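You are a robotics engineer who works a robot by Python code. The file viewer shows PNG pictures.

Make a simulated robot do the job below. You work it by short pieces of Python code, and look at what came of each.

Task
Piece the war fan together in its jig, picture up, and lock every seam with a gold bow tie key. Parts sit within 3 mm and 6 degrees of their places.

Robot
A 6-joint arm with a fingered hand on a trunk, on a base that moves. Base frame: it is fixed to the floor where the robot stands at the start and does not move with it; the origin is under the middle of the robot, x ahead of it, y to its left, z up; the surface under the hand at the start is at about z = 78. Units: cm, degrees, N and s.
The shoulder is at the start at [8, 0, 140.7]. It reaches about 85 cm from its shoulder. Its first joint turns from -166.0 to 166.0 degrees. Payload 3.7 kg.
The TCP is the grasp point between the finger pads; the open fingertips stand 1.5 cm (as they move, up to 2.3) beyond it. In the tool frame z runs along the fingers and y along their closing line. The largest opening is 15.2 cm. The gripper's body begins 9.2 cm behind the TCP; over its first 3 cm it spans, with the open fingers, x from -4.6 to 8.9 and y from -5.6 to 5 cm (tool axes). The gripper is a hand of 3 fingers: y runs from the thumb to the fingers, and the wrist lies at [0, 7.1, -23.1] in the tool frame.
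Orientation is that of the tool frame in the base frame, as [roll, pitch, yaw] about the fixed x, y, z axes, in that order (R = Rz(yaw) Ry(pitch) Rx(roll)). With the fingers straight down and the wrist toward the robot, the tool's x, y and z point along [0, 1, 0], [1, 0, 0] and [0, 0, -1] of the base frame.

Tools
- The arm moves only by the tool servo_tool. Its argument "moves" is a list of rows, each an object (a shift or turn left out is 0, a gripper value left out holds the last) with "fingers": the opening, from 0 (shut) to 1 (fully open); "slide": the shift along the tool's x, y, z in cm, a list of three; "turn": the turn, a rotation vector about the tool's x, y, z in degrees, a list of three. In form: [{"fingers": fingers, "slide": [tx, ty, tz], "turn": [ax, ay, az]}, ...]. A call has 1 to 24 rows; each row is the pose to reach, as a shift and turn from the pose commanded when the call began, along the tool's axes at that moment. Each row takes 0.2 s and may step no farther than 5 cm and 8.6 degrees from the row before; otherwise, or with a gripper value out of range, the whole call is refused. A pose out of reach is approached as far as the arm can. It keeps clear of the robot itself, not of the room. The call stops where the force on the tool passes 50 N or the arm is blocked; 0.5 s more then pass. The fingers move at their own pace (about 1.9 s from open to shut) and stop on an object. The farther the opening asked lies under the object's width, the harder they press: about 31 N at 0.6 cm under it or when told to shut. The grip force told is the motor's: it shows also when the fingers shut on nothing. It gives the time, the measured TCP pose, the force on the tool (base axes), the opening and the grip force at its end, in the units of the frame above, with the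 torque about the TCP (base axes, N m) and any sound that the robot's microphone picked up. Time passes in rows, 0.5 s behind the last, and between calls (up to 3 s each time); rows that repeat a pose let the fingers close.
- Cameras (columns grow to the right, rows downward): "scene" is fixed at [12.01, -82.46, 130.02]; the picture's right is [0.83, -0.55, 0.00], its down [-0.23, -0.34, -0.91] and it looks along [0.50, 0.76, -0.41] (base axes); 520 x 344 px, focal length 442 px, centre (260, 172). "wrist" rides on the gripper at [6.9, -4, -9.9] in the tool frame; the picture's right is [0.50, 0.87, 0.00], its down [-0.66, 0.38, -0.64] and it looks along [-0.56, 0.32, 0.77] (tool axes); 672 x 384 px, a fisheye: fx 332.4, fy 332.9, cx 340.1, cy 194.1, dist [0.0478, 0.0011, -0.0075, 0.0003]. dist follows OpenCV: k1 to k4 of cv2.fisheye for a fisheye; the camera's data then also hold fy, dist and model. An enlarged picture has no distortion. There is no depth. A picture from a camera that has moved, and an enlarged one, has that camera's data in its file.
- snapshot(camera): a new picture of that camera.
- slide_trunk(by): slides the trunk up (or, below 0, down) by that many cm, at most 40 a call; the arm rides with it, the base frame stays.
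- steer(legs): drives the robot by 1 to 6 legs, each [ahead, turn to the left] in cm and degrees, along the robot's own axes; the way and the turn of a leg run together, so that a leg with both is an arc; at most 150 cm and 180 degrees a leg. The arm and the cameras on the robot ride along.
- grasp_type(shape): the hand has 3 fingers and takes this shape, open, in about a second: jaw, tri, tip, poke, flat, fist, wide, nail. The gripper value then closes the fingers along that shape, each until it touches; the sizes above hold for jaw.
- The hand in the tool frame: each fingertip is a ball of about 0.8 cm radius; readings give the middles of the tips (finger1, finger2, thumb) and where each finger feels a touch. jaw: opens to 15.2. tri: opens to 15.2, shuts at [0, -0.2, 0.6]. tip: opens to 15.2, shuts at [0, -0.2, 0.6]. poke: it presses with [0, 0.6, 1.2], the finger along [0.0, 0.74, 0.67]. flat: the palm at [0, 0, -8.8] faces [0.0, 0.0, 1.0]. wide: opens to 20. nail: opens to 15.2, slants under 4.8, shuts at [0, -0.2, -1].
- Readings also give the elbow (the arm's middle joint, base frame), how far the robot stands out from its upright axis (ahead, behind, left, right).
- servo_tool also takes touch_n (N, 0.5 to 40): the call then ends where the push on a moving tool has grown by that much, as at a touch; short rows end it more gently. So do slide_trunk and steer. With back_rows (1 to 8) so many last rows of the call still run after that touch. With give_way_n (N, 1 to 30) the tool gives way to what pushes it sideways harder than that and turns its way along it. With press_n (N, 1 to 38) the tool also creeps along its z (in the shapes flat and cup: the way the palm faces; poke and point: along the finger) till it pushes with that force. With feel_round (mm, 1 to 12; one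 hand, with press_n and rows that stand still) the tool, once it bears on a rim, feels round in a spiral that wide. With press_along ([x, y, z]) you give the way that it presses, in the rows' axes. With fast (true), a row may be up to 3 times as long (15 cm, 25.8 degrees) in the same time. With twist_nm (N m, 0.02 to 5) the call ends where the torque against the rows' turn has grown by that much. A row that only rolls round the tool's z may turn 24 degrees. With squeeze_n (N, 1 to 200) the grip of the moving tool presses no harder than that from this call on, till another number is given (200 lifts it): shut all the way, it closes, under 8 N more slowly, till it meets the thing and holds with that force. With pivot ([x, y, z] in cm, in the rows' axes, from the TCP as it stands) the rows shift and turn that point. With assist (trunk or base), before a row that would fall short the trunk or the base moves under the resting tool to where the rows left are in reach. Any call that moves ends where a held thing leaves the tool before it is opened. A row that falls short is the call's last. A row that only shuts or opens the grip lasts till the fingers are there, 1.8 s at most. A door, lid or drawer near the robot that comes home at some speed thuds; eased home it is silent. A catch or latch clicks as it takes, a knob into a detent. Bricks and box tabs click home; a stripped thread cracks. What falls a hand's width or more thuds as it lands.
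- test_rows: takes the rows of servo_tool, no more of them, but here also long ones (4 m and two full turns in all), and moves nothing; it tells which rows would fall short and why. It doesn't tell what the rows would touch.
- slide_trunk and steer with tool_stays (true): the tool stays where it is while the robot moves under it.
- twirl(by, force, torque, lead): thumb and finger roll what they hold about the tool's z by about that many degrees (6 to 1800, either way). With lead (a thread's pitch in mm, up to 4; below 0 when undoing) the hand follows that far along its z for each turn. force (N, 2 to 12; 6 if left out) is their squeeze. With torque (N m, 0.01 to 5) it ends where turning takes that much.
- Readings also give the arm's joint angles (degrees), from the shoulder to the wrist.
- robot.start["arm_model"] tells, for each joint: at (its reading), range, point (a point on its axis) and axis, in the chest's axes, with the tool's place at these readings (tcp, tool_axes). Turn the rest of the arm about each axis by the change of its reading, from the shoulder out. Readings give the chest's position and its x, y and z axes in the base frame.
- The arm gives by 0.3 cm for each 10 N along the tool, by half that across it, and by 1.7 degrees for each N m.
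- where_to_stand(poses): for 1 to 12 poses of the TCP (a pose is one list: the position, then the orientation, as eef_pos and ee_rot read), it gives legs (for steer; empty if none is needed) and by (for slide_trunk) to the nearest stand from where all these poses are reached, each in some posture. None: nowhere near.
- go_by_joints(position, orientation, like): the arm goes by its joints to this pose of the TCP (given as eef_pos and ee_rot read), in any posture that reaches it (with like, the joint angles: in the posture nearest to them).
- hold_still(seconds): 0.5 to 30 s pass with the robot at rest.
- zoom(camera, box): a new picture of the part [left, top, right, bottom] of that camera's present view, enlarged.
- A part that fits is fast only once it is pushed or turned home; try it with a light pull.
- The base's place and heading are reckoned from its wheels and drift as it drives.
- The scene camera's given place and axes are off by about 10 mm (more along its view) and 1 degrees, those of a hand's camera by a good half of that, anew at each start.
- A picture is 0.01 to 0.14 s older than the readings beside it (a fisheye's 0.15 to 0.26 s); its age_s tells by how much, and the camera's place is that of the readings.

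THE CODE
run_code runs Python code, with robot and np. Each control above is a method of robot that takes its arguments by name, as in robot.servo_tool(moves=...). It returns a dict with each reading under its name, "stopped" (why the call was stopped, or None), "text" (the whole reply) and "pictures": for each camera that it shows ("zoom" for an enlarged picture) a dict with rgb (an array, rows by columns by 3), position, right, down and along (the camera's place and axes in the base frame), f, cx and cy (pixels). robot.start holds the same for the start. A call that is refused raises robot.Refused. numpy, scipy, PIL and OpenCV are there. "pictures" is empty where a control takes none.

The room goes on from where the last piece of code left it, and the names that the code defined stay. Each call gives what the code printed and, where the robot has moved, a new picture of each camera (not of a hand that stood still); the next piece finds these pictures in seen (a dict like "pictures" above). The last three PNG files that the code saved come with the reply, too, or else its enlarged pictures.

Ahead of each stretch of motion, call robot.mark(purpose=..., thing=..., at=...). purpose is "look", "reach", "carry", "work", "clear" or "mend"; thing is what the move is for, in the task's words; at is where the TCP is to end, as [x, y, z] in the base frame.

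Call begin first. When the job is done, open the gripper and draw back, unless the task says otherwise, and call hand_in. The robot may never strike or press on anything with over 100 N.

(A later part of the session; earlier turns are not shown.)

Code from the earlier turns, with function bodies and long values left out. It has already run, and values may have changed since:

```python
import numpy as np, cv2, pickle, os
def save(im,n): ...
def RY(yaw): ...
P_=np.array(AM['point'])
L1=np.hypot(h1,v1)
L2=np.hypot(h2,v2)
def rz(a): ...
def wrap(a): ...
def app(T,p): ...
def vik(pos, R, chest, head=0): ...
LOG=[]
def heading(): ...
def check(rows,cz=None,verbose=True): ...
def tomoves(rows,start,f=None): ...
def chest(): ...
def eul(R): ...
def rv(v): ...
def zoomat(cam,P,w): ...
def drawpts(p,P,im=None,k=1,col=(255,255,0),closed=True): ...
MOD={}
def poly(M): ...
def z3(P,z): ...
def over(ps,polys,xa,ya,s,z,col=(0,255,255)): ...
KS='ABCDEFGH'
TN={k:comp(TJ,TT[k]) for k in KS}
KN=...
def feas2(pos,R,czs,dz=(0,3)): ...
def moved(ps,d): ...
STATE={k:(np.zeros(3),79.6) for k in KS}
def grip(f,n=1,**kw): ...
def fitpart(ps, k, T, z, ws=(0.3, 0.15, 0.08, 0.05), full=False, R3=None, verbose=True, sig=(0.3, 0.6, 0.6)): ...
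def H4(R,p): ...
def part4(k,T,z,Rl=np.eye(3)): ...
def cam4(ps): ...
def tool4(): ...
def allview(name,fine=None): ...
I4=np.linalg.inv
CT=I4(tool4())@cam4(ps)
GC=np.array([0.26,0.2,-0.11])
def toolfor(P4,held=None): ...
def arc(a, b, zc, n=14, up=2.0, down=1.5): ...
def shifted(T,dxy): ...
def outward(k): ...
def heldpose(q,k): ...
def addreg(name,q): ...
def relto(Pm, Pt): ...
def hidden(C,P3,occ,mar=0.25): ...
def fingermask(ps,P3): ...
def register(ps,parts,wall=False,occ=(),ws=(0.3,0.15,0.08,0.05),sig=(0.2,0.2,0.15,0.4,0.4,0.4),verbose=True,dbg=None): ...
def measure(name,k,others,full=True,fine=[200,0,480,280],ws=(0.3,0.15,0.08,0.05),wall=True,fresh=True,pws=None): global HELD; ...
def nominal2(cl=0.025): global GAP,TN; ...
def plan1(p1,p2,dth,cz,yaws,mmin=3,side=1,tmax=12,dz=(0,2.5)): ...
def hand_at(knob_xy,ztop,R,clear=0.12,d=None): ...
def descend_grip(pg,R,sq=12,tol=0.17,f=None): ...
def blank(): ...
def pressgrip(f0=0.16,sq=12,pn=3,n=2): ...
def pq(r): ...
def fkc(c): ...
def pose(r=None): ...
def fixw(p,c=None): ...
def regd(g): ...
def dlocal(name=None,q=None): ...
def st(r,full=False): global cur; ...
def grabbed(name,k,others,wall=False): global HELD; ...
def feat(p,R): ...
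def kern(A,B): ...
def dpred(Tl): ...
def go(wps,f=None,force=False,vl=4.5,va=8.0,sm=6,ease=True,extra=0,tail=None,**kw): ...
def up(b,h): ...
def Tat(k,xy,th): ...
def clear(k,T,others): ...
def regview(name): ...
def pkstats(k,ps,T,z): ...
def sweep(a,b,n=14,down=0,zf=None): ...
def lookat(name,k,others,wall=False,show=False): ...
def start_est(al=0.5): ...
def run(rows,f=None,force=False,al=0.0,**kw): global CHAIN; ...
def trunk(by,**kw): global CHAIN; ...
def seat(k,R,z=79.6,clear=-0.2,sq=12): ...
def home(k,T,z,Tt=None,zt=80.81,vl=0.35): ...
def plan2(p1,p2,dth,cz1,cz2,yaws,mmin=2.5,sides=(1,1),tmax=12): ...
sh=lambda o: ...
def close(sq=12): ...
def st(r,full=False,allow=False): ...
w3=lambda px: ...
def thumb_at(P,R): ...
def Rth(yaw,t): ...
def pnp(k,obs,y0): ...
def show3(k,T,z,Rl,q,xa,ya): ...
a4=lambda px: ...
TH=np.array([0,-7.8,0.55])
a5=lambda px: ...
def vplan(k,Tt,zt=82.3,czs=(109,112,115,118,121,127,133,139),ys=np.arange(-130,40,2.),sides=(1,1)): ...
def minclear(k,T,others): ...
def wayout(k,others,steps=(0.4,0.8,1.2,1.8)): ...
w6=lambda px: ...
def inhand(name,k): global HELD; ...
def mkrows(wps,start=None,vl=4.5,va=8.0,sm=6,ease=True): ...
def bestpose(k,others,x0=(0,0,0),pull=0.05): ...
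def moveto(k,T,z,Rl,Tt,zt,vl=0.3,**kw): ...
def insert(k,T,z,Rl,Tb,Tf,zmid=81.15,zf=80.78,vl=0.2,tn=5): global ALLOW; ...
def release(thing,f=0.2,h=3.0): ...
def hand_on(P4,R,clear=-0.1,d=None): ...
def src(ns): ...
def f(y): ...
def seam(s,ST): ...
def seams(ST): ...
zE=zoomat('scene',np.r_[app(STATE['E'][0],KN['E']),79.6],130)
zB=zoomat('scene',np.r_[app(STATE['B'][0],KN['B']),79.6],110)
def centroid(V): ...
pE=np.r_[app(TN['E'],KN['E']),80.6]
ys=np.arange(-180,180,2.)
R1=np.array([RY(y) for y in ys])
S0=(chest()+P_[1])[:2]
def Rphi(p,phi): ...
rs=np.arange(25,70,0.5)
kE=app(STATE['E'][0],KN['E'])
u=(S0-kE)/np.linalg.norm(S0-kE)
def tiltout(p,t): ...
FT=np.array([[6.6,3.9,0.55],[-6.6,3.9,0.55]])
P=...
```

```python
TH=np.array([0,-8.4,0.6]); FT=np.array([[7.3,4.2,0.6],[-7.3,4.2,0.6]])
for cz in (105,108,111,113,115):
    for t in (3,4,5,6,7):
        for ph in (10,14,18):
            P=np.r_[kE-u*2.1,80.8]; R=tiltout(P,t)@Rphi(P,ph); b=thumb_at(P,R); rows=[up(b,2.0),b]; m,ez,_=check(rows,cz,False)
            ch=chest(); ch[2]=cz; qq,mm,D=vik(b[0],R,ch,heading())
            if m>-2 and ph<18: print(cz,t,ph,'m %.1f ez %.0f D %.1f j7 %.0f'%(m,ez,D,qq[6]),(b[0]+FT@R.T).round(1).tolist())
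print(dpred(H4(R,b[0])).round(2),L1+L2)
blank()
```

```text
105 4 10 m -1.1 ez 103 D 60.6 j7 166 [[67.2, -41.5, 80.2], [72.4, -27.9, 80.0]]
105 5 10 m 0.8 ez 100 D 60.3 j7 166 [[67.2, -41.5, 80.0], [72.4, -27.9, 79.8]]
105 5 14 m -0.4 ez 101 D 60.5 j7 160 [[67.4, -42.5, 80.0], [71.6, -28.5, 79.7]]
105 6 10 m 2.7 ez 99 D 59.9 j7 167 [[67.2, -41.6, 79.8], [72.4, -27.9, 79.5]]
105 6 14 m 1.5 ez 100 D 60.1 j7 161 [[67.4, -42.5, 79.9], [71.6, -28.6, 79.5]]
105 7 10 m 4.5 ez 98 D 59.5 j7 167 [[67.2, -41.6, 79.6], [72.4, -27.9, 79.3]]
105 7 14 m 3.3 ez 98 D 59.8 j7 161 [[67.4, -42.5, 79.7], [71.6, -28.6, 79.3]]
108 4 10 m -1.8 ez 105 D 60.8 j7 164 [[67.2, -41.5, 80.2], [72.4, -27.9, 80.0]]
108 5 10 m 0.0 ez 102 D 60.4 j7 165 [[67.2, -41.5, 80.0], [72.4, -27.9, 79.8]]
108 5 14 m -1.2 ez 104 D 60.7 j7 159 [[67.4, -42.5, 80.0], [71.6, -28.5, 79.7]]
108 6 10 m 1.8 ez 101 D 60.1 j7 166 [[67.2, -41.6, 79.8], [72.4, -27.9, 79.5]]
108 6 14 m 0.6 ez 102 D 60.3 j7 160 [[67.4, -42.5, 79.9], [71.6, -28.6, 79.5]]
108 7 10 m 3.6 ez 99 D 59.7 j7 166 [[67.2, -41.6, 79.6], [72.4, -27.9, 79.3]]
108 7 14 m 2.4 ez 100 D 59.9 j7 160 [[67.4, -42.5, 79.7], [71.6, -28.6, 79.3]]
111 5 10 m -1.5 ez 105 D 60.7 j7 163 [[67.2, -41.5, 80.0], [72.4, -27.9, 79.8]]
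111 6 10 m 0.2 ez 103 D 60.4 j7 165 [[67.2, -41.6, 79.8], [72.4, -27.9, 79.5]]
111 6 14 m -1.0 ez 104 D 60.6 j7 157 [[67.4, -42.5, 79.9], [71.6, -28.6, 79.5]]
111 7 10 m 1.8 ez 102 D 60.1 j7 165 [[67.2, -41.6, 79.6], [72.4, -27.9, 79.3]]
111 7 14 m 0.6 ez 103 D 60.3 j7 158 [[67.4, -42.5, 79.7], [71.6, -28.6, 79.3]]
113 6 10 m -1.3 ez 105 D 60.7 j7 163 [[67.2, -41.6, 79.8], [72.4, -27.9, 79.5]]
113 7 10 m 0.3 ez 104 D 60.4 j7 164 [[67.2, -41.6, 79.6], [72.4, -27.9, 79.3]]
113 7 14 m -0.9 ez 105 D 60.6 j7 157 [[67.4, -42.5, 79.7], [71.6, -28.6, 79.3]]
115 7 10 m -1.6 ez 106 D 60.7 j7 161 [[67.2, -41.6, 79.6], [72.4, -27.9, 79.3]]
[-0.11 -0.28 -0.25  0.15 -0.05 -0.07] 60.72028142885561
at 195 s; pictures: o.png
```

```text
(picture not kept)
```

```python
for a,b in zip(LOG,LOG[1:]):
    dz=b['chest position'][2]-a['chest position'][2]
    if abs(dz)>1: print('dz %.1f dt %.1f tool dz %.1f'%(dz,b['time']-a['time'],b['eef_pos'][2]-a['eef_pos'][2]))
def dragpose(s,t,zt=80.85,back=1.85,ph=10):
    P=np.r_[kE-u*back+u*s,zt]; return thumb_at(P,tiltout(P,t)@Rphi(P,ph))
for cz in (108,109):
    rows=[dragpose(s,t) for s,t in ((0,6),(3,3.5),(6,0),(9,-3),(12,-6),(14.5,-8),(16.5,-10))]
    print(cz,[tuple(np.round(check([b],cz,False)[:2],1).tolist()) for b in rows])
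print([(b[0]+FT@b[1].T).round(1).tolist() for b in rows])
kE2=kE+u*16.5; print(kE2)
for ph in (74,78,82):
    R1=Rphi(kE2,ph); b=(hand_on(part4('E',Tat('E',kE2,-3.5),79.6),R1),R1); print(ph,[round(float(check([up(b,2.5),b],cz,False)[0]),1) for cz in (108,109,112,115)],[round(float(check([up(b,2.5),b],cz,False)[1]),1) for cz in (108,109,112,115)])
    R2=rz(-116.4)@R1; b2=(hand_on(part4('E',TN['E'],80.8),R2),R2); print('   place yaw',eul(R2)[2],[round(float(check([up(b2,2),b2],cz,False)[0]),1) for cz in (127,129,130,131,132,133)])
blank()
```

```text
dz -14.3 dt 2.4 tool dz -14.4
dz -11.3 dt 1.9 tool dz -11.2
dz 11.7 dt 2.2 tool dz 11.9
dz -14.6 dt 2.4 tool dz -14.9
dz -4.7 dt 1.2 tool dz -4.3
dz 7.9 dt 1.9 tool dz -0.2
dz 10.1 dt 1.7 tool dz 10.0
dz 7.7 dt 1.5 tool dz 7.9
dz 2.2 dt 1.0 tool dz 1.7
108 [(3.1, 99.9), (3.9, 96.2), (2.7, 94.6), (1.7, 93.1), (0.8, 91.9), (0.1, 90.8), (-0.5, 90.2)]
109 [(2.6, 100.7), (4.1, 96.8), (2.8, 95.1), (1.8, 93.6), (0.9, 92.3), (0.3, 91.3), (-0.3, 90.7)]
[[[67.0, -41.4, 79.8], [72.2, -27.8, 79.6]], [[64.4, -39.9, 80.3], [69.6, -26.2, 80.2]], [[61.8, -38.4, 81.0], [66.9, -24.7, 81.0]], [[59.2, -36.9, 81.5], [64.4, -23.2, 81.7]], [[56.7, -35.4, 82.1], [61.8, -21.7, 82.4]], [[54.5, -34.1, 82.5], [59.7, -20.5, 82.8]], [[52.9, -33.2, 82.8], [58.1, -19.5, 83.3]]]
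[ 65.12768229 -30.08881131]
74 [10.0, 10.9, 13.2, 10.3] [94.8, 95.4, 97.4, 99.7]
   place yaw -163.168 [-1.4, 2.4, 3.9, 1.6, -0.7, -3.1]
78 [8.8, 9.7, 10.7, 7.9] [95.6, 96.2, 98.2, 100.6]
   place yaw -159.168 [-0.1, 3.5, 5.5, 3.5, 1.2, -1.2]
82 [7.6, 8.5, 8.3, 5.5] [96.4, 97.0, 99.1, 101.6]
   place yaw -155.168 [1.3, 4.8, 6.7, 5.5, 3.1, 0.7]
at 195 s; pictures: o.png
```

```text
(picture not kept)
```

```python
pW=np.r_[S0-u*59.0,87.5]; RW=Rphi(pW,13)
a=pose(); w=[up(a,2.6)]+arc(up(a,2.6),(pW,RW),88.0,up=1.0,down=0); rows=mkrows(w,vl=4.8,va=8); check(rows); check([(pW,RW)],109)
f=[0.2 if r_[0][2]<86.5 or i<5 else 1.0 for i,r_ in enumerate(rows)]; print(f)
robot.mark(purpose='reach',thing='bottom part',at=dragpose(-0.4,6)[0].round(1).tolist())
run(rows,f)
trunk(-25.8,tool_stays=True)
print(cur['fingertips'],cur['elbow'])
ps=moved(allview('vE0'),dpred(tool4()))
T,z,Rl=fitpart(ps,'E',*STATE['E'],ws=(0.5,0.3,0.15,0.08)); T2,z,Rl=fitpart(ps,'B',*STATE['B'],ws=(0.5,0.3,0.15,0.08)); blank()
```

```text
rows 22 margin 9.9 Dmax 57.5 elbow z 103 jump 5 q_end [ 33.  43.   0.  51.  11. -56. 162.]
rows 1 margin 2.4 Dmax 52.2 elbow z 95 jump 0 q_end [ 33.  59.   0.  76.   9. -96. 170.]
[0.2, 0.2, 0.2, 0.2, 0.2, 1.0, 1.0, 1.0, 1.0, 1.0, 1.0, 1.0, 1.0, 1.0, 1.0, 1.0, 1.0, 1.0, 1.0, 1.0, 1.0, 1.0]
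rows 22 margin 9.9 Dmax 57.5 elbow z 103 jump 5 q_end [ 33.  43.   0.  51.  11. -56. 162.]
t 199.7 pos [ 65.32 -30.72  87.84] rot [-179.8   -0.  -107.8] F [0.1, 0.7, -0.2] w 15.15 gf 0.0 cz 134.8 
  err [-0.06 -0.47  0.34] [-0.1 -0.1 -0.1] | chain [ 0.04 -0.32 -0.15] [ 0.4 -0.1  0. ] [33.0, 43.1, 0.0, 51.5, 11.7, -56.0, 161.7]
t 204.1 pos [ 65.48 -30.52  87.83] rot [-179.9   -0.  -107.7] F [-0.3, -0.5, 0.4] w 15.15 gf 0.1 cz 108.98 
[[7.25, 4.22, 0.57], [-7.36, 4.23, 0.75], [-0.05, -8.48, 0.64]] [40.98, -17.24, 94.93]
part E knob [ 79.292 -38.418] turn -3.50 z 79.600 lean [-0. -0.] d [-0.01  0.11 -0.01] n 406 med 0.007
part B knob [ 78.284 -17.903] turn 16.52 z 79.600 lean [0. 0.] d [-0.02  0.18 -0.59] n 269 med 0.008
at 204 s; pictures: scene, wrist, o.png
```

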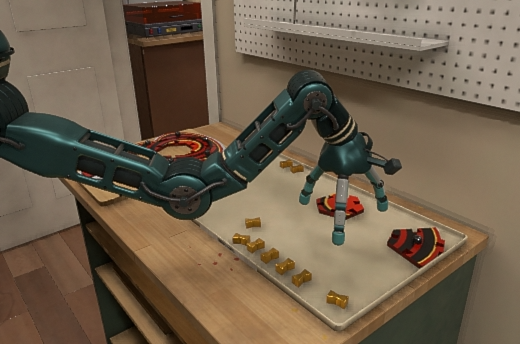

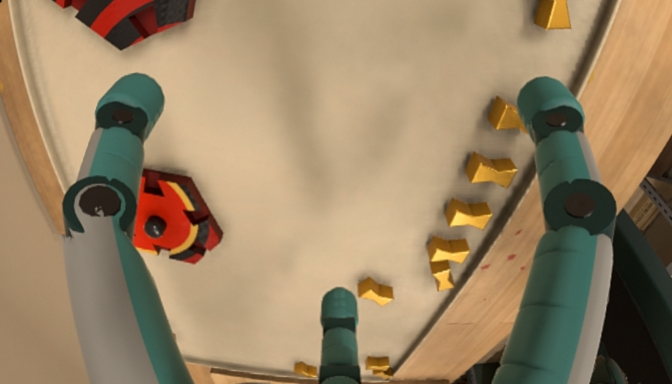

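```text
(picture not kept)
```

```python
kE=app(T,KN['E']); TE=T
b=dragpose(-0.45,6); h=dragpose(-0.6,5.5,zt=82.9); h2=dragpose(3,4,zt=84.2,ph=11)
rows=mkrows([h2,h,b],vl=3.0,sm=4); check(rows)
ALLOW=False
run(rows+[rows[-1]])
print(cur['fingertips'],cur.get('touch'))
zE=zoomat('scene',np.r_[kE-[4,0],80.6],130); save(cv2.resize(zE['rgb'],None,fx=2,fy=2,interpolation=cv2.INTER_CUBIC),'e.png')
ps=moved(allview('vE1'),dpred(tool4())); T,z,Rl=fitpart(ps,'E',TE,79.6,ws=(0.4,0.2,0.1,0.05),full=True,sig=(0.3,0.2,0.2))
M=cam4(ps)@I4(CT); th=M[:3,:3]@(np.array(cur['fingertips'][2])+GC)+M[:3,3]; dd=th[:2]-app(T,KN['E']); print('thumb',th.round(2),'behind %.2f lateral %.2f above top %.2f'%(-dd@u,np.cross(u,dd),th[2]-z))
```

```text
rows 6 margin 1.2 Dmax 60.2 elbow z 95 jump 15 q_end [ 33.  71.   0.  30.  10. -56. 165.]
rows 7 margin 1.2 Dmax 60.2 elbow z 95 jump 15 q_end [ 33.  71.   0.  30.  10. -56. 165.]
t 205.8 pos [ 73.83 -36.04  80.82] rot [-174.1   -1.2 -110.9] F [0.3, 0.2, -0.6] w 15.15 gf 0.1 cz 108.99 
  err [0.03 0.13 0.08] [-0.1  0.  -0.1] | chain [ 0.24  0.07 -0.11] [ 0.3 -0.   0. ] [32.7, 71.0, 0.0, 30.6, 9.2, -56.5, 165.8]
[[7.25, 4.22, 0.57], [-7.36, 4.23, 0.75], [-0.05, -8.48, 0.64]] None
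part E knob [ 79.147 -38.437] turn -3.61 z 79.533 lean [-0.03 -0.03] d [-0.15 -0.02 -0.11] n 358 med 0.003
thumb [ 81.41 -39.45  80.92] behind 2.46 lateral -0.28 above top 1.38
at 206 s; pictures: scene, wrist, e.png
```

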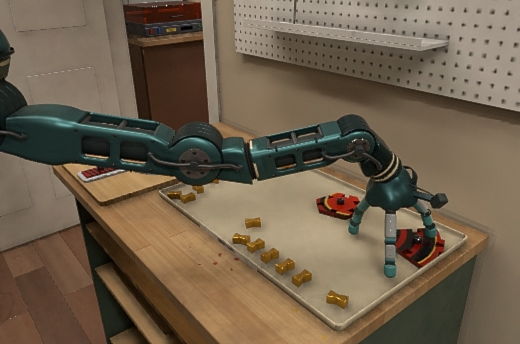

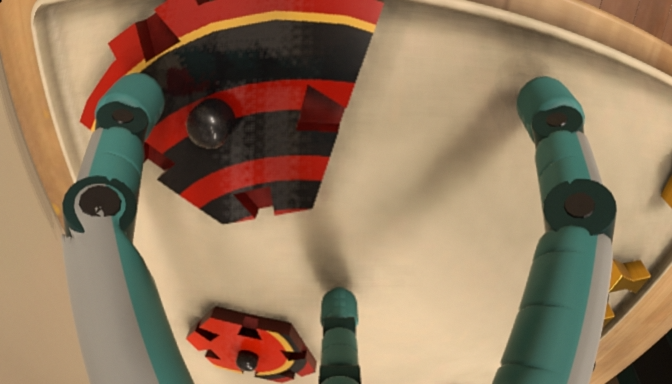

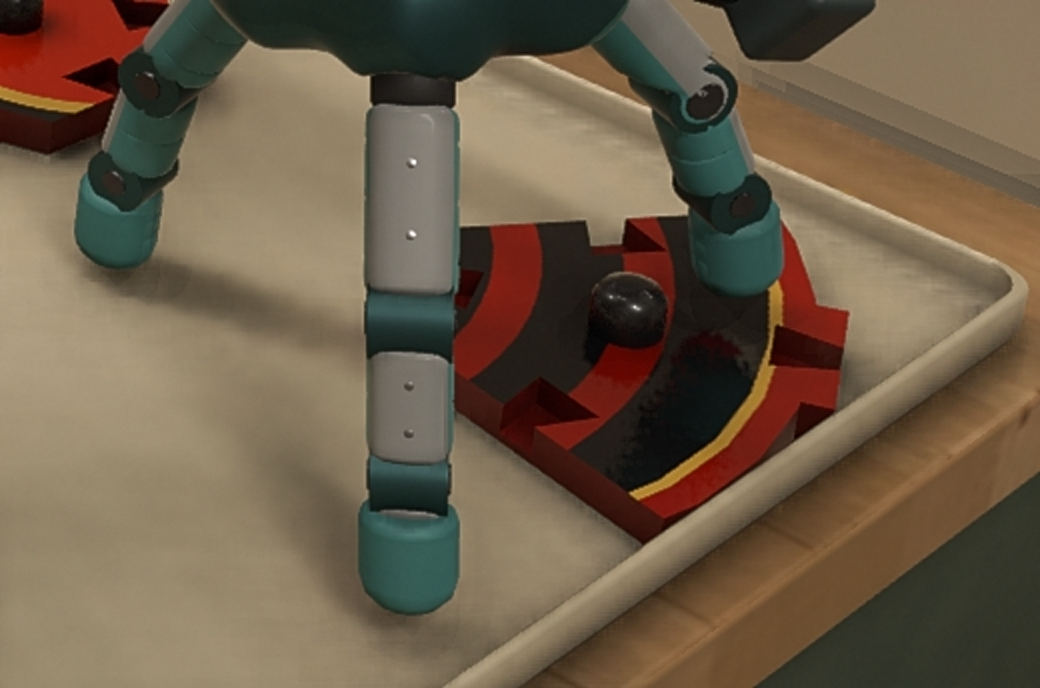

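```python
v=np.array([-u[1],u[0]]); off=np.r_[v*0.28,0]
def dp(s,t,ph,zt=80.68): b=dragpose(s,t,zt,ph=ph); return (b[0]+off,b[1])
w=[dp(0.2,5.5,10.5),dp(3,3,12),dp(6,0,14),dp(9,-3,16),dp(12,-6,18),dp(14.5,-8,20),dp(16.6,-9,22)]
rows=mkrows(w[:1],vl=0.4,ease=False); rows+=mkrows(w[1:],start=rows[-1],vl=1.3,sm=3); rows+=[rows[-1]]; check(rows)
robot.mark(purpose='work',thing='bottom part',at=w[-1][0].round(1).tolist())
run(rows)
print(cur['fingertips'],cur.get('touch'),cur['elbow'])
ps=moved(allview('vE2'),dpred(tool4()))
kE2=kE+u*16.5; T,z,Rl=fitpart(ps,'E',Tat('E',kE2,-3.5),79.6,ws=(0.7,0.5,0.3,0.15,0.08))
save(over(ps,[app(T,poly(MOD['E']))],(52,76),(-42,-18),30,79.6),'o.png')
```

```text
rows 19 margin 2.7 Dmax 59.9 elbow z 91 jump 5 q_end [  37.   52.    0.   82.   18. -106.  162.]
rows 19 margin 2.7 Dmax 59.9 elbow z 91 jump 5 q_end [  37.   52.    0.   82.   18. -106.  162.]
t 209.7 pos [ 58.72 -29.84  82.44] rot [171.9   3.3 -99.1] F [0.7, -0.5, -0.9] w 15.15 gf 0.1 cz 108.99 
  err [ 0.06 -0.27 -0.13] [-0.1 -0.2 -0.2] | chain [ 0.3  -0.21 -0.21] [ 0.2 -0.2 -0.1] [37.5, 51.8, 0.0, 82.0, 17.8, -105.6, 161.7]
[[7.25, 4.22, 0.57], [-7.36, 4.23, 0.75], [-0.05, -8.48, 0.64]] None [37.91, -17.38, 90.55]
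part E knob [ 65.555 -30.173] turn -2.50 z 79.600 lean [0. 0.] d [ 0.44 -0.2   1.  ] n 247 med 0.018
at 210 s; pictures: scene, wrist, o.png
```

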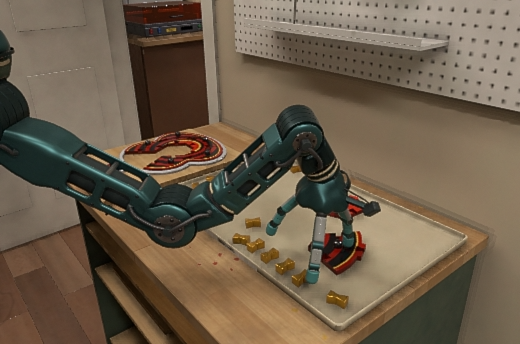

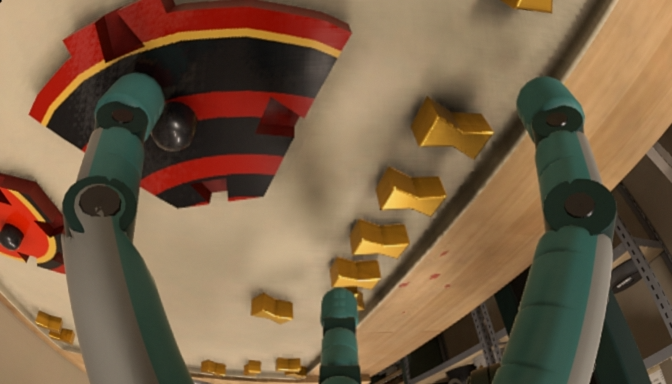

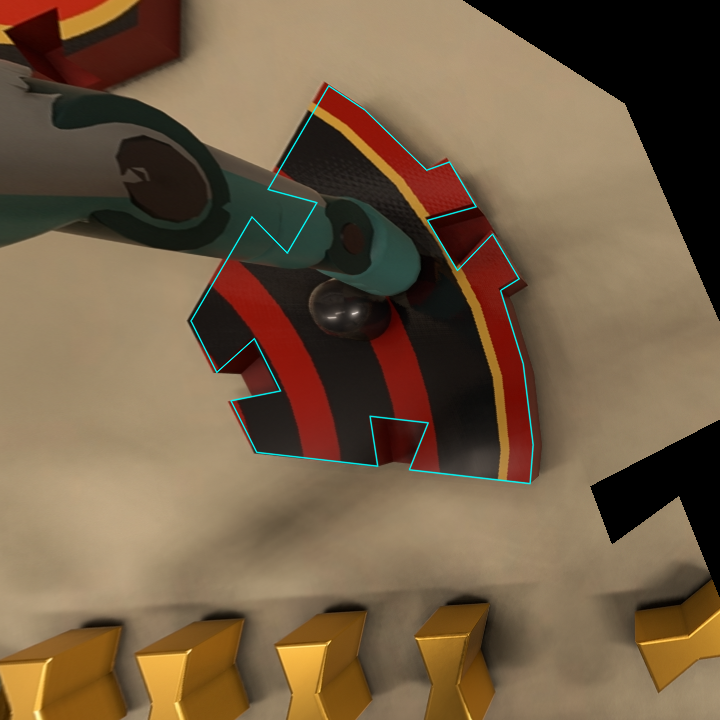

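```python
T,z,Rl=fitpart(ps,'E',T,79.6,ws=(0.2,0.1,0.05),full=True,sig=(0.4,0.2,0.2)); STATE['E']=(T,79.6)
kE2=app(T,KN['E']); P4=part4('E',*STATE['E'])
for ph in (76,78,80,82):
    R1=Rphi(kE2,ph); b=(hand_on(P4,R1),R1); R2=rz(wrap(TN['E'][2]-T[2]))@R1; b2=(hand_on(part4('E',TN['E'],80.8),R2),R2)
    print(ph,np.round(check([up(b,2.5),b],None,False)[:2],1),eul(R2)[2],[round(float(check([up(b2,2),b2],cz,False)[0]),1) for cz in (129,130,131)])
R1=Rphi(kE2,79); b=(hand_on(P4,R1,clear=2.4),R1); a=pose()
a1=(a[0]+np.r_[-u*0.5,2.4],a[1]); mid=(np.r_[b[0][:2]+u*1.5,85.3],Rphi(kE2,62))
rows=mkrows([a1],vl=1.4,ease=False); rows+=mkrows([mid,up(b,2.0),b],start=rows[-1],vl=2.0,va=6.5,sm=4); rows+=[rows[-1]]; check(rows)
f=[1.0,1.0]+[0.2]*(len(rows)-2); print([round(float(r_[0][2]),1) for r_ in rows])
robot.mark(purpose='reach',thing='bottom part',at=hand_on(P4,R1).round(1).tolist())
run(rows,f); print(cur['fingertips'],cur.get('touch'))
ps=moved(allview('vE3',[200,0,480,280]),dpred(tool4())); q,d=register(ps,['E'],ws=(0.4,0.2,0.1,0.05)); addreg('vE3',q)
save(over(q,[app(T,poly(MOD['E']))],(52,76),(-42,-18),30,79.6),'o.png')
```

```text
part E knob [ 65.568 -30.203] turn -2.10 z 79.739 lean [-0.15  0.01] d [ 0.01 -0.03  0.4 ] n 373 med 0.003
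76 [10.9 96.2] -162.495 [2.1, 4.1, 2.6]
78 [10.4 96.6] -160.495 [2.7, 4.6, 3.6]
80 [ 9.8 97. ] -158.495 [3.3, 5.2, 4.5]
82 [ 8.9 97.5] -156.495 [3.9, 5.8, 5.5]
rows 16 margin 7.6 Dmax 58.0 elbow z 91 jump 7 q_end [  37.   65.    0.   48.   42. -105.  108.]
[83.6, 84.8, 84.9, 84.9, 84.9, 85.0, 85.1, 85.2, 85.2, 85.2, 84.7, 84.2, 83.3, 82.3, 81.8, 81.8]
rows 16 margin 7.6 Dmax 58.0 elbow z 91 jump 7 q_end [  37.   65.    0.   48.   42. -105.  108.]
t 213.5 pos [ 65.51 -29.71  81.86] rot [179.9   0.3 -41.4] F [0.0, 0.0, 0.0] w 2.99 gf 0.1 cz 108.99 
  err [-0.07  0.19  0.02] [0.1 0.2 0.2] | chain [ 0.23 -0.04 -0.17] [0.4 0.  0.1] [37.3, 65.1, 0.0, 48.2, 41.6, -105.3, 108.6]
[[1.95, 1.12, -1.02], [-2.02, 1.23, -1.03], [-0.1, -2.43, -1.01]] None
reg [-0.206  0.016 -0.012 -0.028  0.035  0.072] n [249] med 0.003
at 213 s; pictures: scene, wrist, o.png
```

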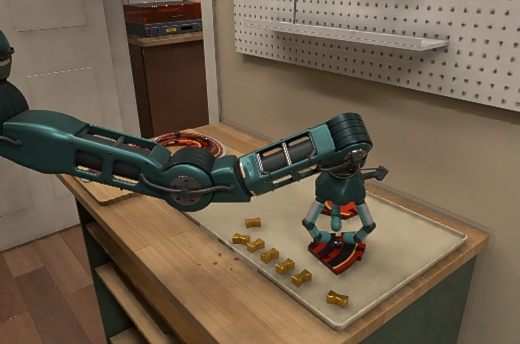

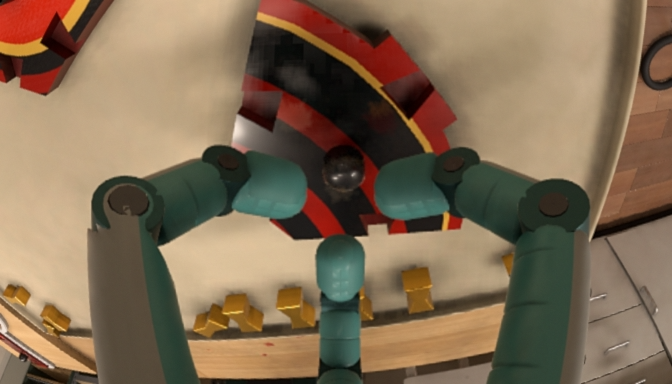

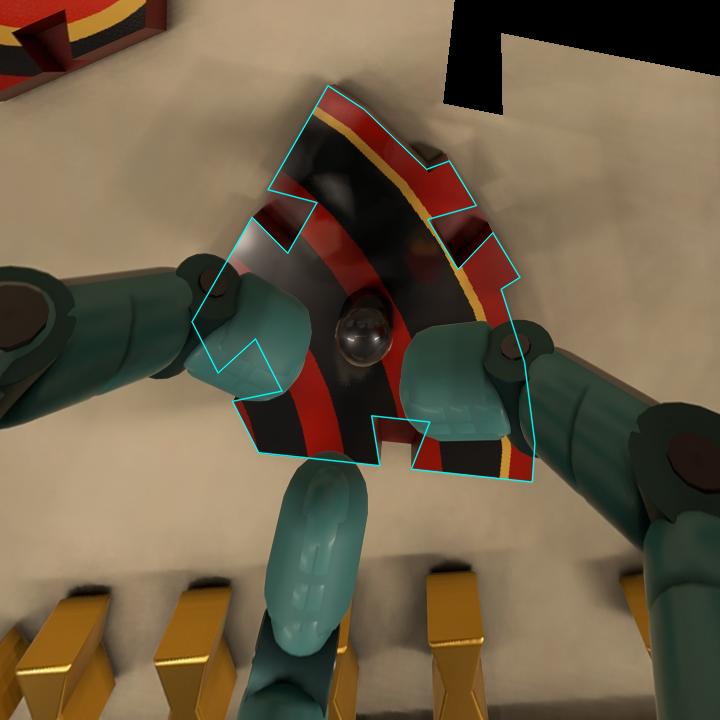

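```python
b=(hand_on(P4,R1,clear=-0.1,d=dlocal()),R1); print(b[0])
ALLOW=True; r=go([up(b,0.5),b],vl=0.7,sm=0,extra=1,al=0.3); ALLOW=False
print(r['fingertips'],r.get('touch'))
if r['wrist_force'][2]<8:
    r=st(robot.servo_tool(moves=[{'fingers':0}]*3,press_n=3,squeeze_n=14)); CHAIN=None
    print(r['fingertips'],r.get('touch'))
    ps=moved(allview('vE4',[200,0,480,280]),dlocal()); T,z,Rl=fitpart(ps,'E',*STATE['E'],ws=(0.4,0.2,0.1,0.05),full=True,sig=(0.3,0.3,0.3))
    HELD=I4(cam4(ps))@part4('E',T,z,Rl); print('knob in tool',((CT@HELD)[:3,3]-GC).round(2),(CT@HELD)[:3,2].round(3))
blank()
```

```text
[ 65.79756631 -29.89469414  79.34942878]
rows 6 margin 9.9 Dmax 58.4 elbow z 97 jump 1 q_end [  37.   64.    0.   45.   41. -102.  106.]
t 214.7 pos [ 65.83 -29.95  79.39] rot [-1.80e+02 -1.00e-01 -4.15e+01] F [-0.6, 0.6, 2.5] w 2.99 gf 0.1 cz 108.96 
  err [ 0.04 -0.06  0.04] [-0.1 -0.1  0.2] | chain [ 0.19 -0.07 -0.07] [ 0.2 -0.1  0.2] [37.3, 64.1, 0.0, 44.9, 40.9, -101.8, 105.5]
[[1.95, 1.12, -1.02], [-2.02, 1.23, -1.03], [-0.1, -2.43, -1.01]] [[1.95, 1.14, -0.21], [-1.99, 1.08, -0.23], None]
t 215.8 pos [ 65.87 -29.98  79.41] rot [-180.    -0.2  -41.5] F [-0.32, -0.06, 2.99] w 1.59 gf 14.0 cz 108.95 
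[[1.35, 0.71, -0.89], [-1.4, 0.81, -1.01], [0.04, -1.6, -0.97]] [[0.86, 0.46, -0.82], [-1.01, 0.55, -0.73], [-0.03, -1.09, -0.85]]
part E knob [ 65.578 -30.217] turn -2.11 z 79.549 lean [ 0.05 -0.01] d [ 0.01 -0.01 -0.01] n 322 med 0.004
knob in tool [-0.1  -0.11 -0.29] [ 0.001 -0.002 -1.   ]
at 216 s; pictures: scene, wrist, o.png
```

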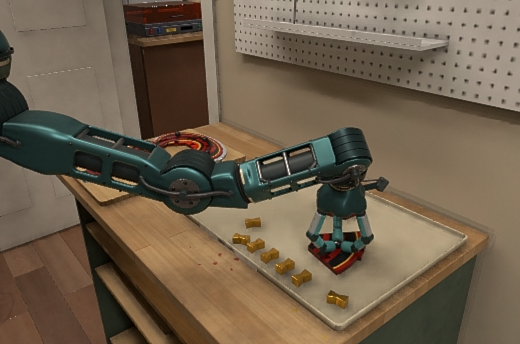

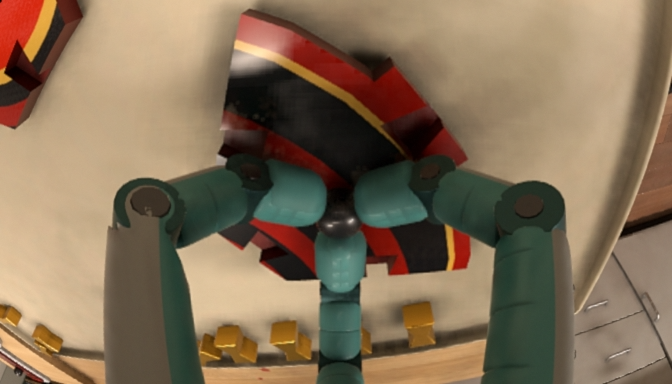

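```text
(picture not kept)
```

```python
for cz in (130,133):
  for z_ in (86,):
    for r_ in (46,49,52,55):
        o=[]
        for ph in (80,100,120,140,160,180):
            P=np.r_[S0[0]+r_,S0[1],z_]; ts=[t for t in np.arange(0,25,1.) if check([(P,tiltout(P,t)@RY(ph-90))],cz,False)[0]>2.5]
            o.append((ph,int(ts[0]) if ts else None))
        print(cz,z_,r_,o)
wayout('E',['A','F','H'],steps=(0.4,0.8,1.3))
blank()
```

```text
130 86 46 [(80, 0), (100, 13), (120, None), (140, None), (160, None), (180, None)]
130 86 49 [(80, 0), (100, 2), (120, None), (140, None), (160, None), (180, None)]
130 86 52 [(80, 0), (100, 0), (120, 20), (140, None), (160, None), (180, None)]
130 86 55 [(80, 0), (100, 1), (120, 7), (140, 10), (160, None), (180, None)]
133 86 46 [(80, 0), (100, 1), (120, 24), (140, None), (160, None), (180, None)]
133 86 49 [(80, 0), (100, 0), (120, 18), (140, None), (160, None), (180, None)]
133 86 52 [(80, 0), (100, 0), (120, 2), (140, None), (160, None), (180, None)]
133 86 55 [(80, 0), (100, 4), (120, 9), (140, 13), (160, 15), (180, 16)]
0.4 [ 0.4  -0.03] -0.0 clear -0.04
0.8 [ 0.8  -0.03] -0.0 clear -0.26
1.3 [ 1.3  -0.04] -0.0 clear -0.53
at 216 s; pictures: o.png
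```

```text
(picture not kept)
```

```python
Tb=bestpose('E',['A','F','H'],x0=(0.1,0,0))
def best_rt(cz,z_,ph,mm=3.0):
    ch=chest(); ch[2]=cz; rs=np.arange(44,66,0.5); ts=np.arange(0,32,1.)
    P=np.c_[S0[0]+rs,S0[1]+0*rs,z_+0*rs]; R=np.array([tiltout(P[0],t)@RY(ph-90) for t in ts])
    q_,m,D=vik(P[:,None]+0*ts[None,:,None],np.broadcast_to(R[None],(len(rs),len(ts),3,3)),ch,heading())
    ok=m>mm
    if not ok.any(): return None
    j=np.where(ok.any(0))[0][0]; return int(ts[j]),float(rs[m[:,j].argmax()])
for cz in (130,131,132):
    for z_ in (84,86,88):
        print(cz,z_,[best_rt(cz,z_,ph) for ph in (80,100,110,120,130,140,160,180)])
print(robot.start['arm_model'][5] if isinstance(robot.start['arm_model'],list) else robot.start['arm_model'])
blank()
```

```text
best [0.14 0.06] -0.07 {'wall': 0.03, 'A': 0.17, 'F': 0.03, 'H': 0.26}
130 84 [(0, 52.5), (0, 52.0), (0, 51.5), (0, 51.0), (5, 52.5), (9, 53.5), (16, 55.5), (18, 56.0)]
130 86 [(0, 53.5), (0, 53.0), (0, 52.5), (1, 52.5), (8, 54.5), (12, 55.5), (18, 57.0), (18, 57.0)]
130 88 [(0, 54.5), (0, 54.0), (0, 53.5), (3, 54.0), (8, 55.5), (14, 57.0), (20, 58.5), (20, 58.5)]
131 84 [(0, 52.0), (0, 51.5), (0, 51.0), (0, 50.5), (3, 51.5), (9, 53.0), (13, 54.0), (15, 54.5)]
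131 86 [(0, 53.0), (0, 52.5), (0, 52.0), (1, 52.0), (5, 53.0), (10, 54.5), (16, 56.0), (18, 56.5)]
131 88 [(0, 54.0), (0, 53.5), (0, 53.0), (1, 53.0), (8, 55.0), (12, 56.0), (18, 57.5), (20, 58.0)]
132 84 [(0, 51.0), (0, 50.5), (0, 50.5), (0, 50.0), (2, 50.5), (6, 51.5), (13, 53.5), (15, 54.0)]
132 86 [(0, 52.5), (0, 52.0), (0, 51.5), (0, 51.0), (5, 52.5), (9, 53.5), (16, 55.5), (18, 56.0)]
132 88 [(0, 53.5), (0, 53.0), (0, 52.5), (1, 52.5), (8, 54.5), (12, 55.5), (18, 57.0), (18, 57.0)]
{'at': [-30.39, 77.66, 0.0, 2.29, 20.92, -114.44, 33.17], 'range': [[-164.0, 164.0], [-66.0, 124.0], [0.0, 0.0], [2.0, 147.0], [-164.0, 164.0], [-115.0, 55.0], [-172.0, 172.0]], 'point': [[7.99, -0.02, 9.83], [7.99, -0.02, 0.01], [16.62, 5.04, -2.18], [37.4, 17.23, -3.86], [43.99, 21.09, -8.77], [59.1, 29.96, -11.88], [54.59, 29.95, -17.23]], 'axis': [[0.0, 0.0001, -1.0], [0.5059, -0.8626, -0.0001], [0.0, 0.0, 0.0], [0.5059, -0.8626, -0.0001], [0.8494, 0.4981, -0.1744], [0.4188, -0.8372, -0.3517], [-0.6439, -0.0006, -0.7651]], 'slides': [False, False, False, False, False, False, False], 'tcp': [52.0, 29.94, -34.93], 'tool_axes': [[-0.0002, 1.0, -0.0007], [1.0, 0.0002, -0.0014], [-0.0014, -0.0007, -1.0]]}
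at 216 s; pictures: o.png
```

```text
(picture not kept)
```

```python
robot.mark(purpose='carry',thing='bottom part',at=np.r_[app(TN['E'],KN['E']),80.6].round(1).tolist())
STATE['E']=(T,79.0); a=pose()
bear=lambda p:np.degrees(np.arctan2(p[1]-S0[1],p[0]-S0[0])); pol=lambda r,b,z:np.r_[S0+r*np.array([np.cos(np.radians(b)),np.sin(np.radians(b))]),z]
b0=bear(a[0]); p1=pol(53.0,b0+6,84.5); w1=(p1,Rphi(p1,84))
rows=mkrows([up(a,1.6)],vl=0.8,ease=False); rows+=mkrows([up(a,3.4),w1],start=rows[-1],vl=2.2,va=6); check(rows); check([w1],131)
run(rows); print(cur['fingertips'],cur.get('touch'))
trunk(131-chest()[2],tool_stays=True)
print(cur['fingertips'],cur.get('touch'))
T,z,Rl=inhand('vE5','E'); blank()
```

```text
rows 8 margin -6.0 Dmax 58.4 elbow z 93 jump 7 q_end [  32.   57.    0.   74.   49. -121.  118.]
rows 1 margin 14.3 Dmax 57.6 elbow z 109 jump 0 q_end [ 32.  44.   0.  51.  40. -95.  92.]
rows 8 margin -6.0 Dmax 58.4 elbow z 93 jump 7 q_end [  32.   57.    0.   74.   49. -121.  118.]
Traceback (most recent call last):
  File "code142", line 7, in <module>
    run(rows); print(cur['fingertips'],cur.get('touch'))
    ~~~^^^^^^
  File "code67", line 10, in run
    if not force: assert m>0 and ez>90 and jump<45,'path fails'
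                         ^^^^^^^^^^^^^^^^^^^^^^^^^
AssertionError: path fails
at 216 s; pictures: none, as the robot has not moved
```

```python
trunk(6.5); print(cur['fingertips'],cur.get('touch'))
T,z,Rl=inhand('vE5','E'); assert ((CT@HELD)[:3,3]-GC)[2]<0.0
p1=pol(53.5,b0+7,85.8); w1=(p1,Rphi(p1,83)); assert check([w1],131)[0]>2
go([w1],vl=2.6,va=6)
trunk(131-chest()[2],tool_stays=True)
print(cur['fingertips'],cur.get('touch'))
T,z,Rl=inhand('vE6','E'); blank()
```

```text
t 217.2 pos [ 65.98 -30.    85.65] rot [ 1.80e+02 -1.00e-01 -4.14e+01] F [-0.6, 0.5, -1.2] w 1.54 gf 13.9 cz 115.42 
[[1.17, 0.67, -1.15], [-1.3, 0.66, -1.11], [0.04, -1.47, -1.15]] [[0.73, 0.29, -0.76], [-0.79, 0.52, -0.83], [-0.06, -1.02, -1.02]]
part E knob [ 65.762 -30.214] turn -1.74 z 85.914 lean [ 0.47 -0.64] d [0.03 0.02 0.35] n 347 med 0.005
knob in tool [-0.09 -0.15 -0.38] [-0.004  0.011 -1.   ]
rows 1 margin 15.6 Dmax 57.3 elbow z 109 jump 0 q_end [ 31.  45.   0.  52.  40. -96.  94.]
rows 5 margin -0.5 Dmax 57.7 elbow z 97 jump 8 q_end [  31.   52.    0.   71.   45. -116.  113.]
Traceback (most recent call last):
  File "code143", line 5, in <module>
    go([w1],vl=2.6,va=6)
    ~~^^^^^^^^^^^^^^^^^^
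  File "code58", line 23, in go
    return run(rows+[rows[-1]]*extra,f,force,**kw)
  File "code67", line 10, in run
    if not force: assert m>0 and ez>90 and jump<45,'path fails'
                         ^^^^^^^^^^^^^^^^^^^^^^^^^
AssertionError: path fails
at 217 s; pictures: scene, wrist, 1473_zoom.png, 1474_zoom.png, 1475_zoom.png
```

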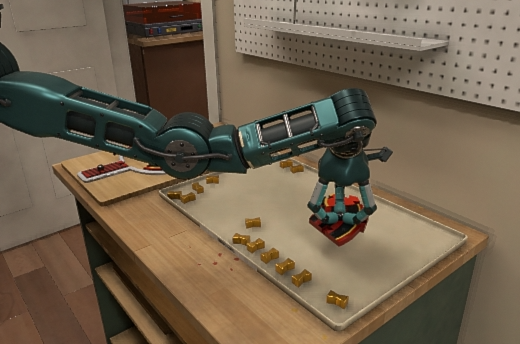

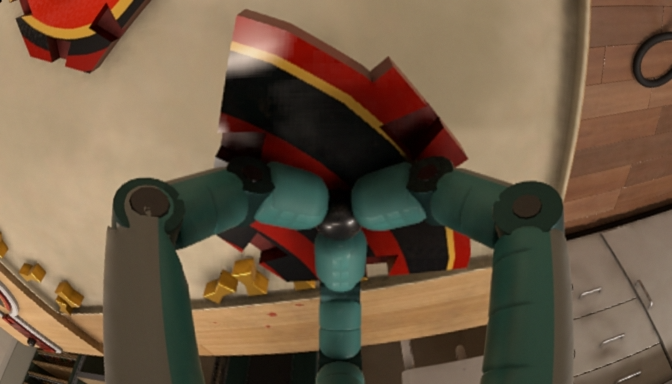

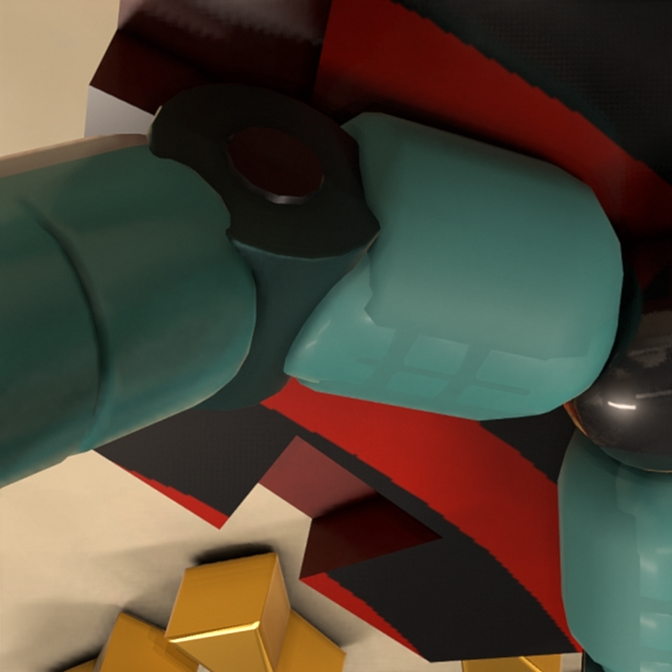

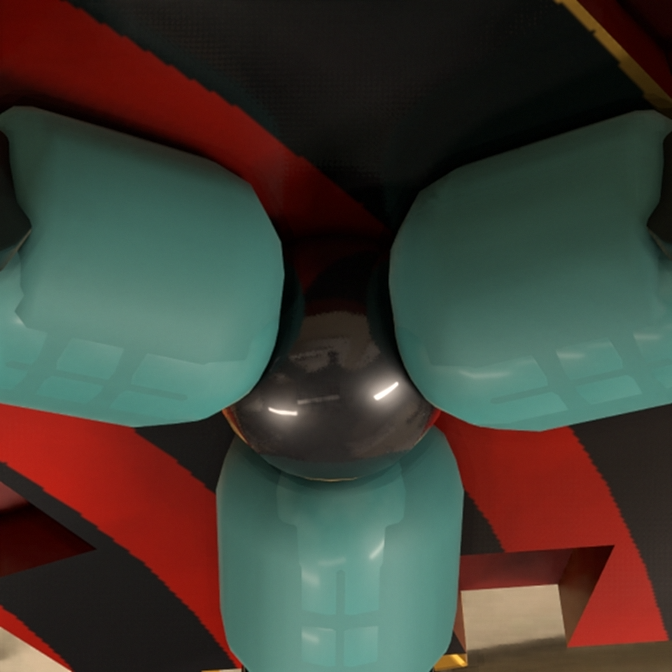

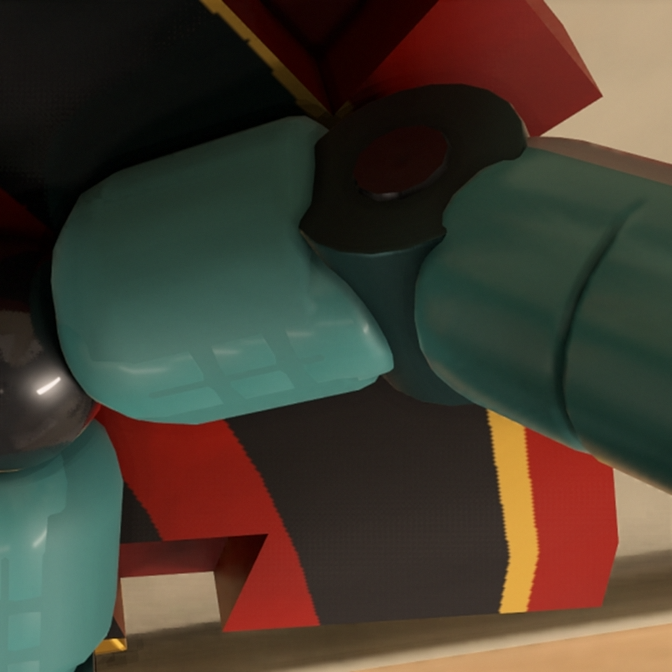

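```python
p1=pol(55.3,b0+6,85.8); w1=(p1,Rphi(p1,79)); print(check([w1],131),check([w1]))
assert check([w1],131)[0]>2
go([w1],vl=2.8,va=6)
trunk(131-chest()[2],tool_stays=True)
print(cur['fingertips'],cur.get('touch'))
T,z,Rl=inhand('vE6','E')
best=[]
for x0 in ((0,0,0),(0.1,-0.03,0),(0.05,0,0.04),(0.05,0,-0.04)): best.append(bestpose('E',['A','F','H'],x0=x0))
blank()
```

```text
rows 1 margin 9.6 Dmax 58.5 elbow z 111 jump 0 q_end [ 32.  48.   0.  45.  40. -90.  95.]
rows 1 margin 4.1 Dmax 54.5 elbow z 98 jump 0 q_end [  32.   55.    0.   66.   43. -111.  113.]
(np.float64(9.612003362957964), np.float64(110.90726103705943), 0) (np.float64(4.092655565148576), np.float64(98.49632259213382), 0)
rows 1 margin 9.6 Dmax 58.5 elbow z 111 jump 0 q_end [ 32.  48.   0.  45.  40. -90.  95.]
rows 3 margin 4.1 Dmax 57.1 elbow z 98 jump 7 q_end [  32.   55.    0.   66.   43. -111.  113.]
t 218.2 pos [ 65.11 -22.57  85.75] rot [179.9  -0.  -35.6] F [-0.3, 0.3, -0.8] w 1.54 gf 13.4 cz 115.42 
  err [ 0.03  0.25 -0.05] [-0.1  0.  -0.3] | chain [31.5, 54.3, 0.0, 66.7, 43.2, -110.8, 113.8]
t 221.2 pos [ 65.09 -22.66  85.78] rot [179.9   0.  -35.6] F [0.2, -0.9, -1.7] w 1.54 gf 13.7 cz 131.07 
[[1.17, 0.67, -1.15], [-1.3, 0.66, -1.11], [0.04, -1.47, -1.15]] [[0.71, 0.27, -0.79], [-0.79, 0.55, -0.85], [-0.02, -0.95, -0.93]]
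part E knob [ 64.925 -22.799] turn 4.26 z 86.043 lean [ 0.67 -0.5 ] d [0.01 0.   0.2 ] n 342 med 0.006
knob in tool [-0.08 -0.16 -0.38] [-0.002  0.013 -1.   ]
best [0.13 0.04] -0.28 {'wall': 0.03, 'A': 0.15, 'F': 0.03, 'H': 0.23}
best [0.14 0.06] -0.06 {'wall': 0.03, 'A': 0.16, 'F': 0.03, 'H': 0.26}
best [0.14 0.06] -0.07 {'wall': 0.03, 'A': 0.16, 'F': 0.03, 'H': 0.26}
best [0.08 0.04] -0.31 {'wall': 0.03, 'A': 0.17, 'F': 0.05, 'H': 0.19}
at 221 s; pictures: scene, wrist, o.png
```

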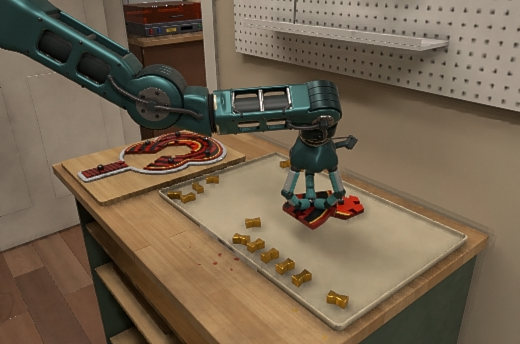

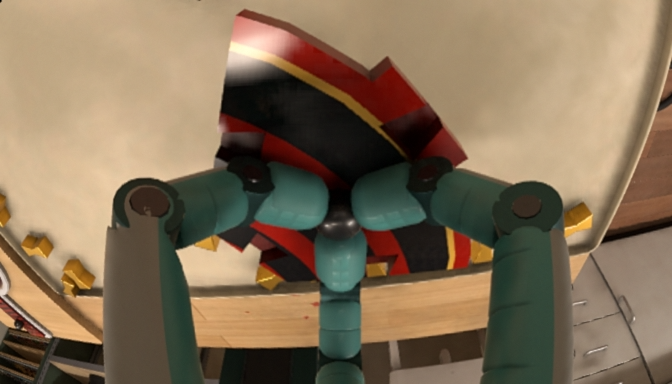

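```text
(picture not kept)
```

```python
ktE=app(TN['E'],KN['E']); Tb=Tat('E',ktE+[0.04,-0.0],TN['E'][2]-0.1); print(clear('E',Tb,['A','F','H']))
bE=toolfor(part4('E',Tb,82.9)); a=pose()
phi_of=lambda b:(eul(b[1])[2]+90-bear(b[0]))%360
ph0,ph1=phi_of(a),phi_of(bE); be0,be1=bear(a[0]),bear(bE[0]); print(ph0,ph1,be0,be1,np.linalg.norm(bE[0][:2]-S0))
w=[]; ch=chest()
for ph in np.arange(92,241,8.):
    s_=(ph-ph0)/(ph1-ph0); be=be0+(be1-be0)*np.interp(s_,[0,0.92,1],[0,0.98,1]); t=np.interp(ph,[92,108,124,140,156,180,204,220,236,248],[0,2,8,15,20,22,20,14,5,0]); z_=np.interp(ph,[80,150,210,244],[85.8,86.6,86.6,84.6])
    rs=np.arange(48,62,0.1); P=np.array([pol(r_,be,z_) for r_ in rs]); R=tiltout(P[0],t)@Rphi(P[0],ph); m=vik(P,np.tile(R,(len(rs),1,1)),ch,heading())[1]
    i=np.minimum(m,7+0.01*rs).argmax(); w.append((P[i],R)); print(int(ph),round(rs[i],1),round(m[i],1),end=' | ')
w+=[up(bE,0.9),bE]
rows=mkrows(w,vl=4.2,va=8.0,sm=5); check(rows)
Mh=CT@HELD; Vb=np.c_[poly(MOD['E'])-KN['E'],np.full(len(poly(MOD['E'])),-1.2)]
print([round(float(((H4(R,p)@Mh)[:3,:3]@Vb.T+(H4(R,p)@Mh)[:3,3:]).T[:,2].min()),1) for p,R in rows])
mv=tomoves(rows,pose(),None); print(robot.test_rows(moves=mv[1::2][:24])['text']); blank()
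```

```text
{'wall': -0.0, 'A': 0.17, 'F': 0.13, 'H': 0.15}
78.53471502151834 246.17534010553234 -24.149715021518347 43.94065989446767 49.70874533923835
92 54.0 8.0 | 100 53.5 7.9 | 108 53.1 7.6 | 116 53.6 7.2 | 124 54.4 6.0 | 132 55.3 5.7 | 140 56.2 5.7 | 148 56.9 5.5 | 156 57.5 5.7 | 164 57.6 5.2 | 172 57.8 5.3 | 180 58.0 5.3 | 188 57.8 5.2 | 196 57.6 5.2 | 204 57.5 5.7 | 212 56.6 5.2 | 220 55.6 5.3 | 228 54.2 5.2 | 236 52.7 5.3 | rows 34 margin 4.4 Dmax 59.4 elbow z 109 jump 7 q_end [ -51.   44.    0.   46.  -35. -109.  -65.]
[85.0, 85.0, 85.1, 85.1, 85.2, 85.2, 85.2, 85.1, 85.0, 84.9, 84.7, 84.5, 84.4, 84.3, 84.2, 84.1, 84.2, 84.2, 84.1, 83.9, 83.7, 83.6, 83.5, 83.5, 83.5, 83.6, 83.6, 83.5, 83.6, 83.7, 83.6, 83.1, 82.6, 81.8]
would fall short: row 13, 14, 15, 16, 17 (row 13: joint 6 at its end (1 is at the shoulder); short by 2.3 cm and 153.0 degrees; another posture of the arm reaches the last pose; with assist the robot looks for a place from which the rows are in reach)
fingertips at the last pose, as now bent (base frame): [[48.9, 34.7, 83.8], [51.3, 35.6, 83.8], [50.8, 33.1, 83.8]]
at 221 s; pictures: scene, wrist, o.png
```

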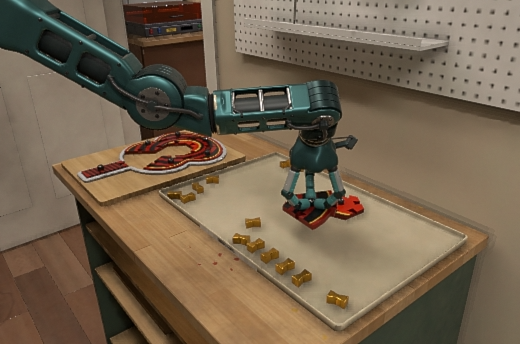

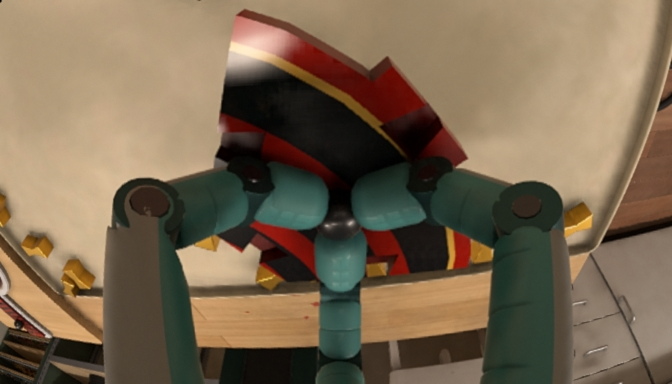

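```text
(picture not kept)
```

```python
mv2=[dict(m_) for m_ in mv]; prev=np.zeros(3)
for m_ in mv2:
    t_=np.array(m_['turn']); n_=np.linalg.norm(t_); alt=t_*(1-360/n_) if n_>1 else t_
    if np.linalg.norm(alt-prev)<np.linalg.norm(t_-prev): t_=alt
    m_['turn']=t_.tolist(); prev=t_
tx=robot.test_rows(moves=mv2[1::2])['text']; print(tx)
if 'fall short: row' not in tx:
    start=pose(); rows2=rows+[rows[-1]]
    for part in (rows2[:17],rows2[17:]):
        st(robot.servo_tool(moves=tomoves(part,start,None))); start=part[-1]; print((pose()[0]-start[0]).round(2),cur['joint angles'],cur['fingertips'])
    CHAIN=None
    q,T,z,Rl=measure('vE7','E',['A','F','H','D','G','C'])
    print(clear('E',T,['A','F','H']),((CT@HELD)[:3,3]-GC).round(2))
    save(over(q,[app(T,poly(MOD['E']))],(42,60),(24,45),45,z),'o.png')
else: blank()
```

```text
every row is in reach
fingertips at the last pose, as now bent (base frame): [[48.9, 34.7, 83.8], [51.3, 35.6, 83.8], [50.8, 33.1, 83.8]]
t 225.1 pos [70.69 11.73 86.72] rot [160.3  -6.6  84.6] F [-0.1, -0.3, 0.0] w 1.5 gf 14.2 cz 131.07 
[-0.34  0.11  0.12] [-9.5, 51.3, 0.0, 42.4, 12.0, -111.5, 16.4] [[1.17, 0.67, -1.15], [-1.3, 0.66, -1.11], [0.04, -1.47, -1.15]]
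t 229.2 pos [50.34 34.37 82.83] rot [ 179.1    0.4 -159.7] F [0.4, 0.4, -1.3] w 1.47 gf 13.9 cz 131.07 
[-0.14 -0.06  0.31] [-50.9, 43.6, 0.0, 48.0, -35.4, -109.8, -66.1] [[1.17, 0.67, -1.15], [-1.3, 0.66, -1.11], [0.04, -1.47, -1.15]]
reg [ 0.028 -0.056 -0.13   0.171 -0.064  0.14 ] n [130, 70, 83, 109, 43, 17, 0, 312] med 0.006
part E knob [50.335 34.44 ] turn -119.44 z 83.096 lean [ 0.6  -0.13] d [-0.01  0.01  0.29] n 335 med 0.005
  off target [-0.091 -0.066] 0.51
{'wall': -0.11, 'A': 0.13, 'F': 0.24, 'H': 0.04} [-0.08 -0.15 -0.37]
at 229 s; pictures: scene, wrist, o.png
```

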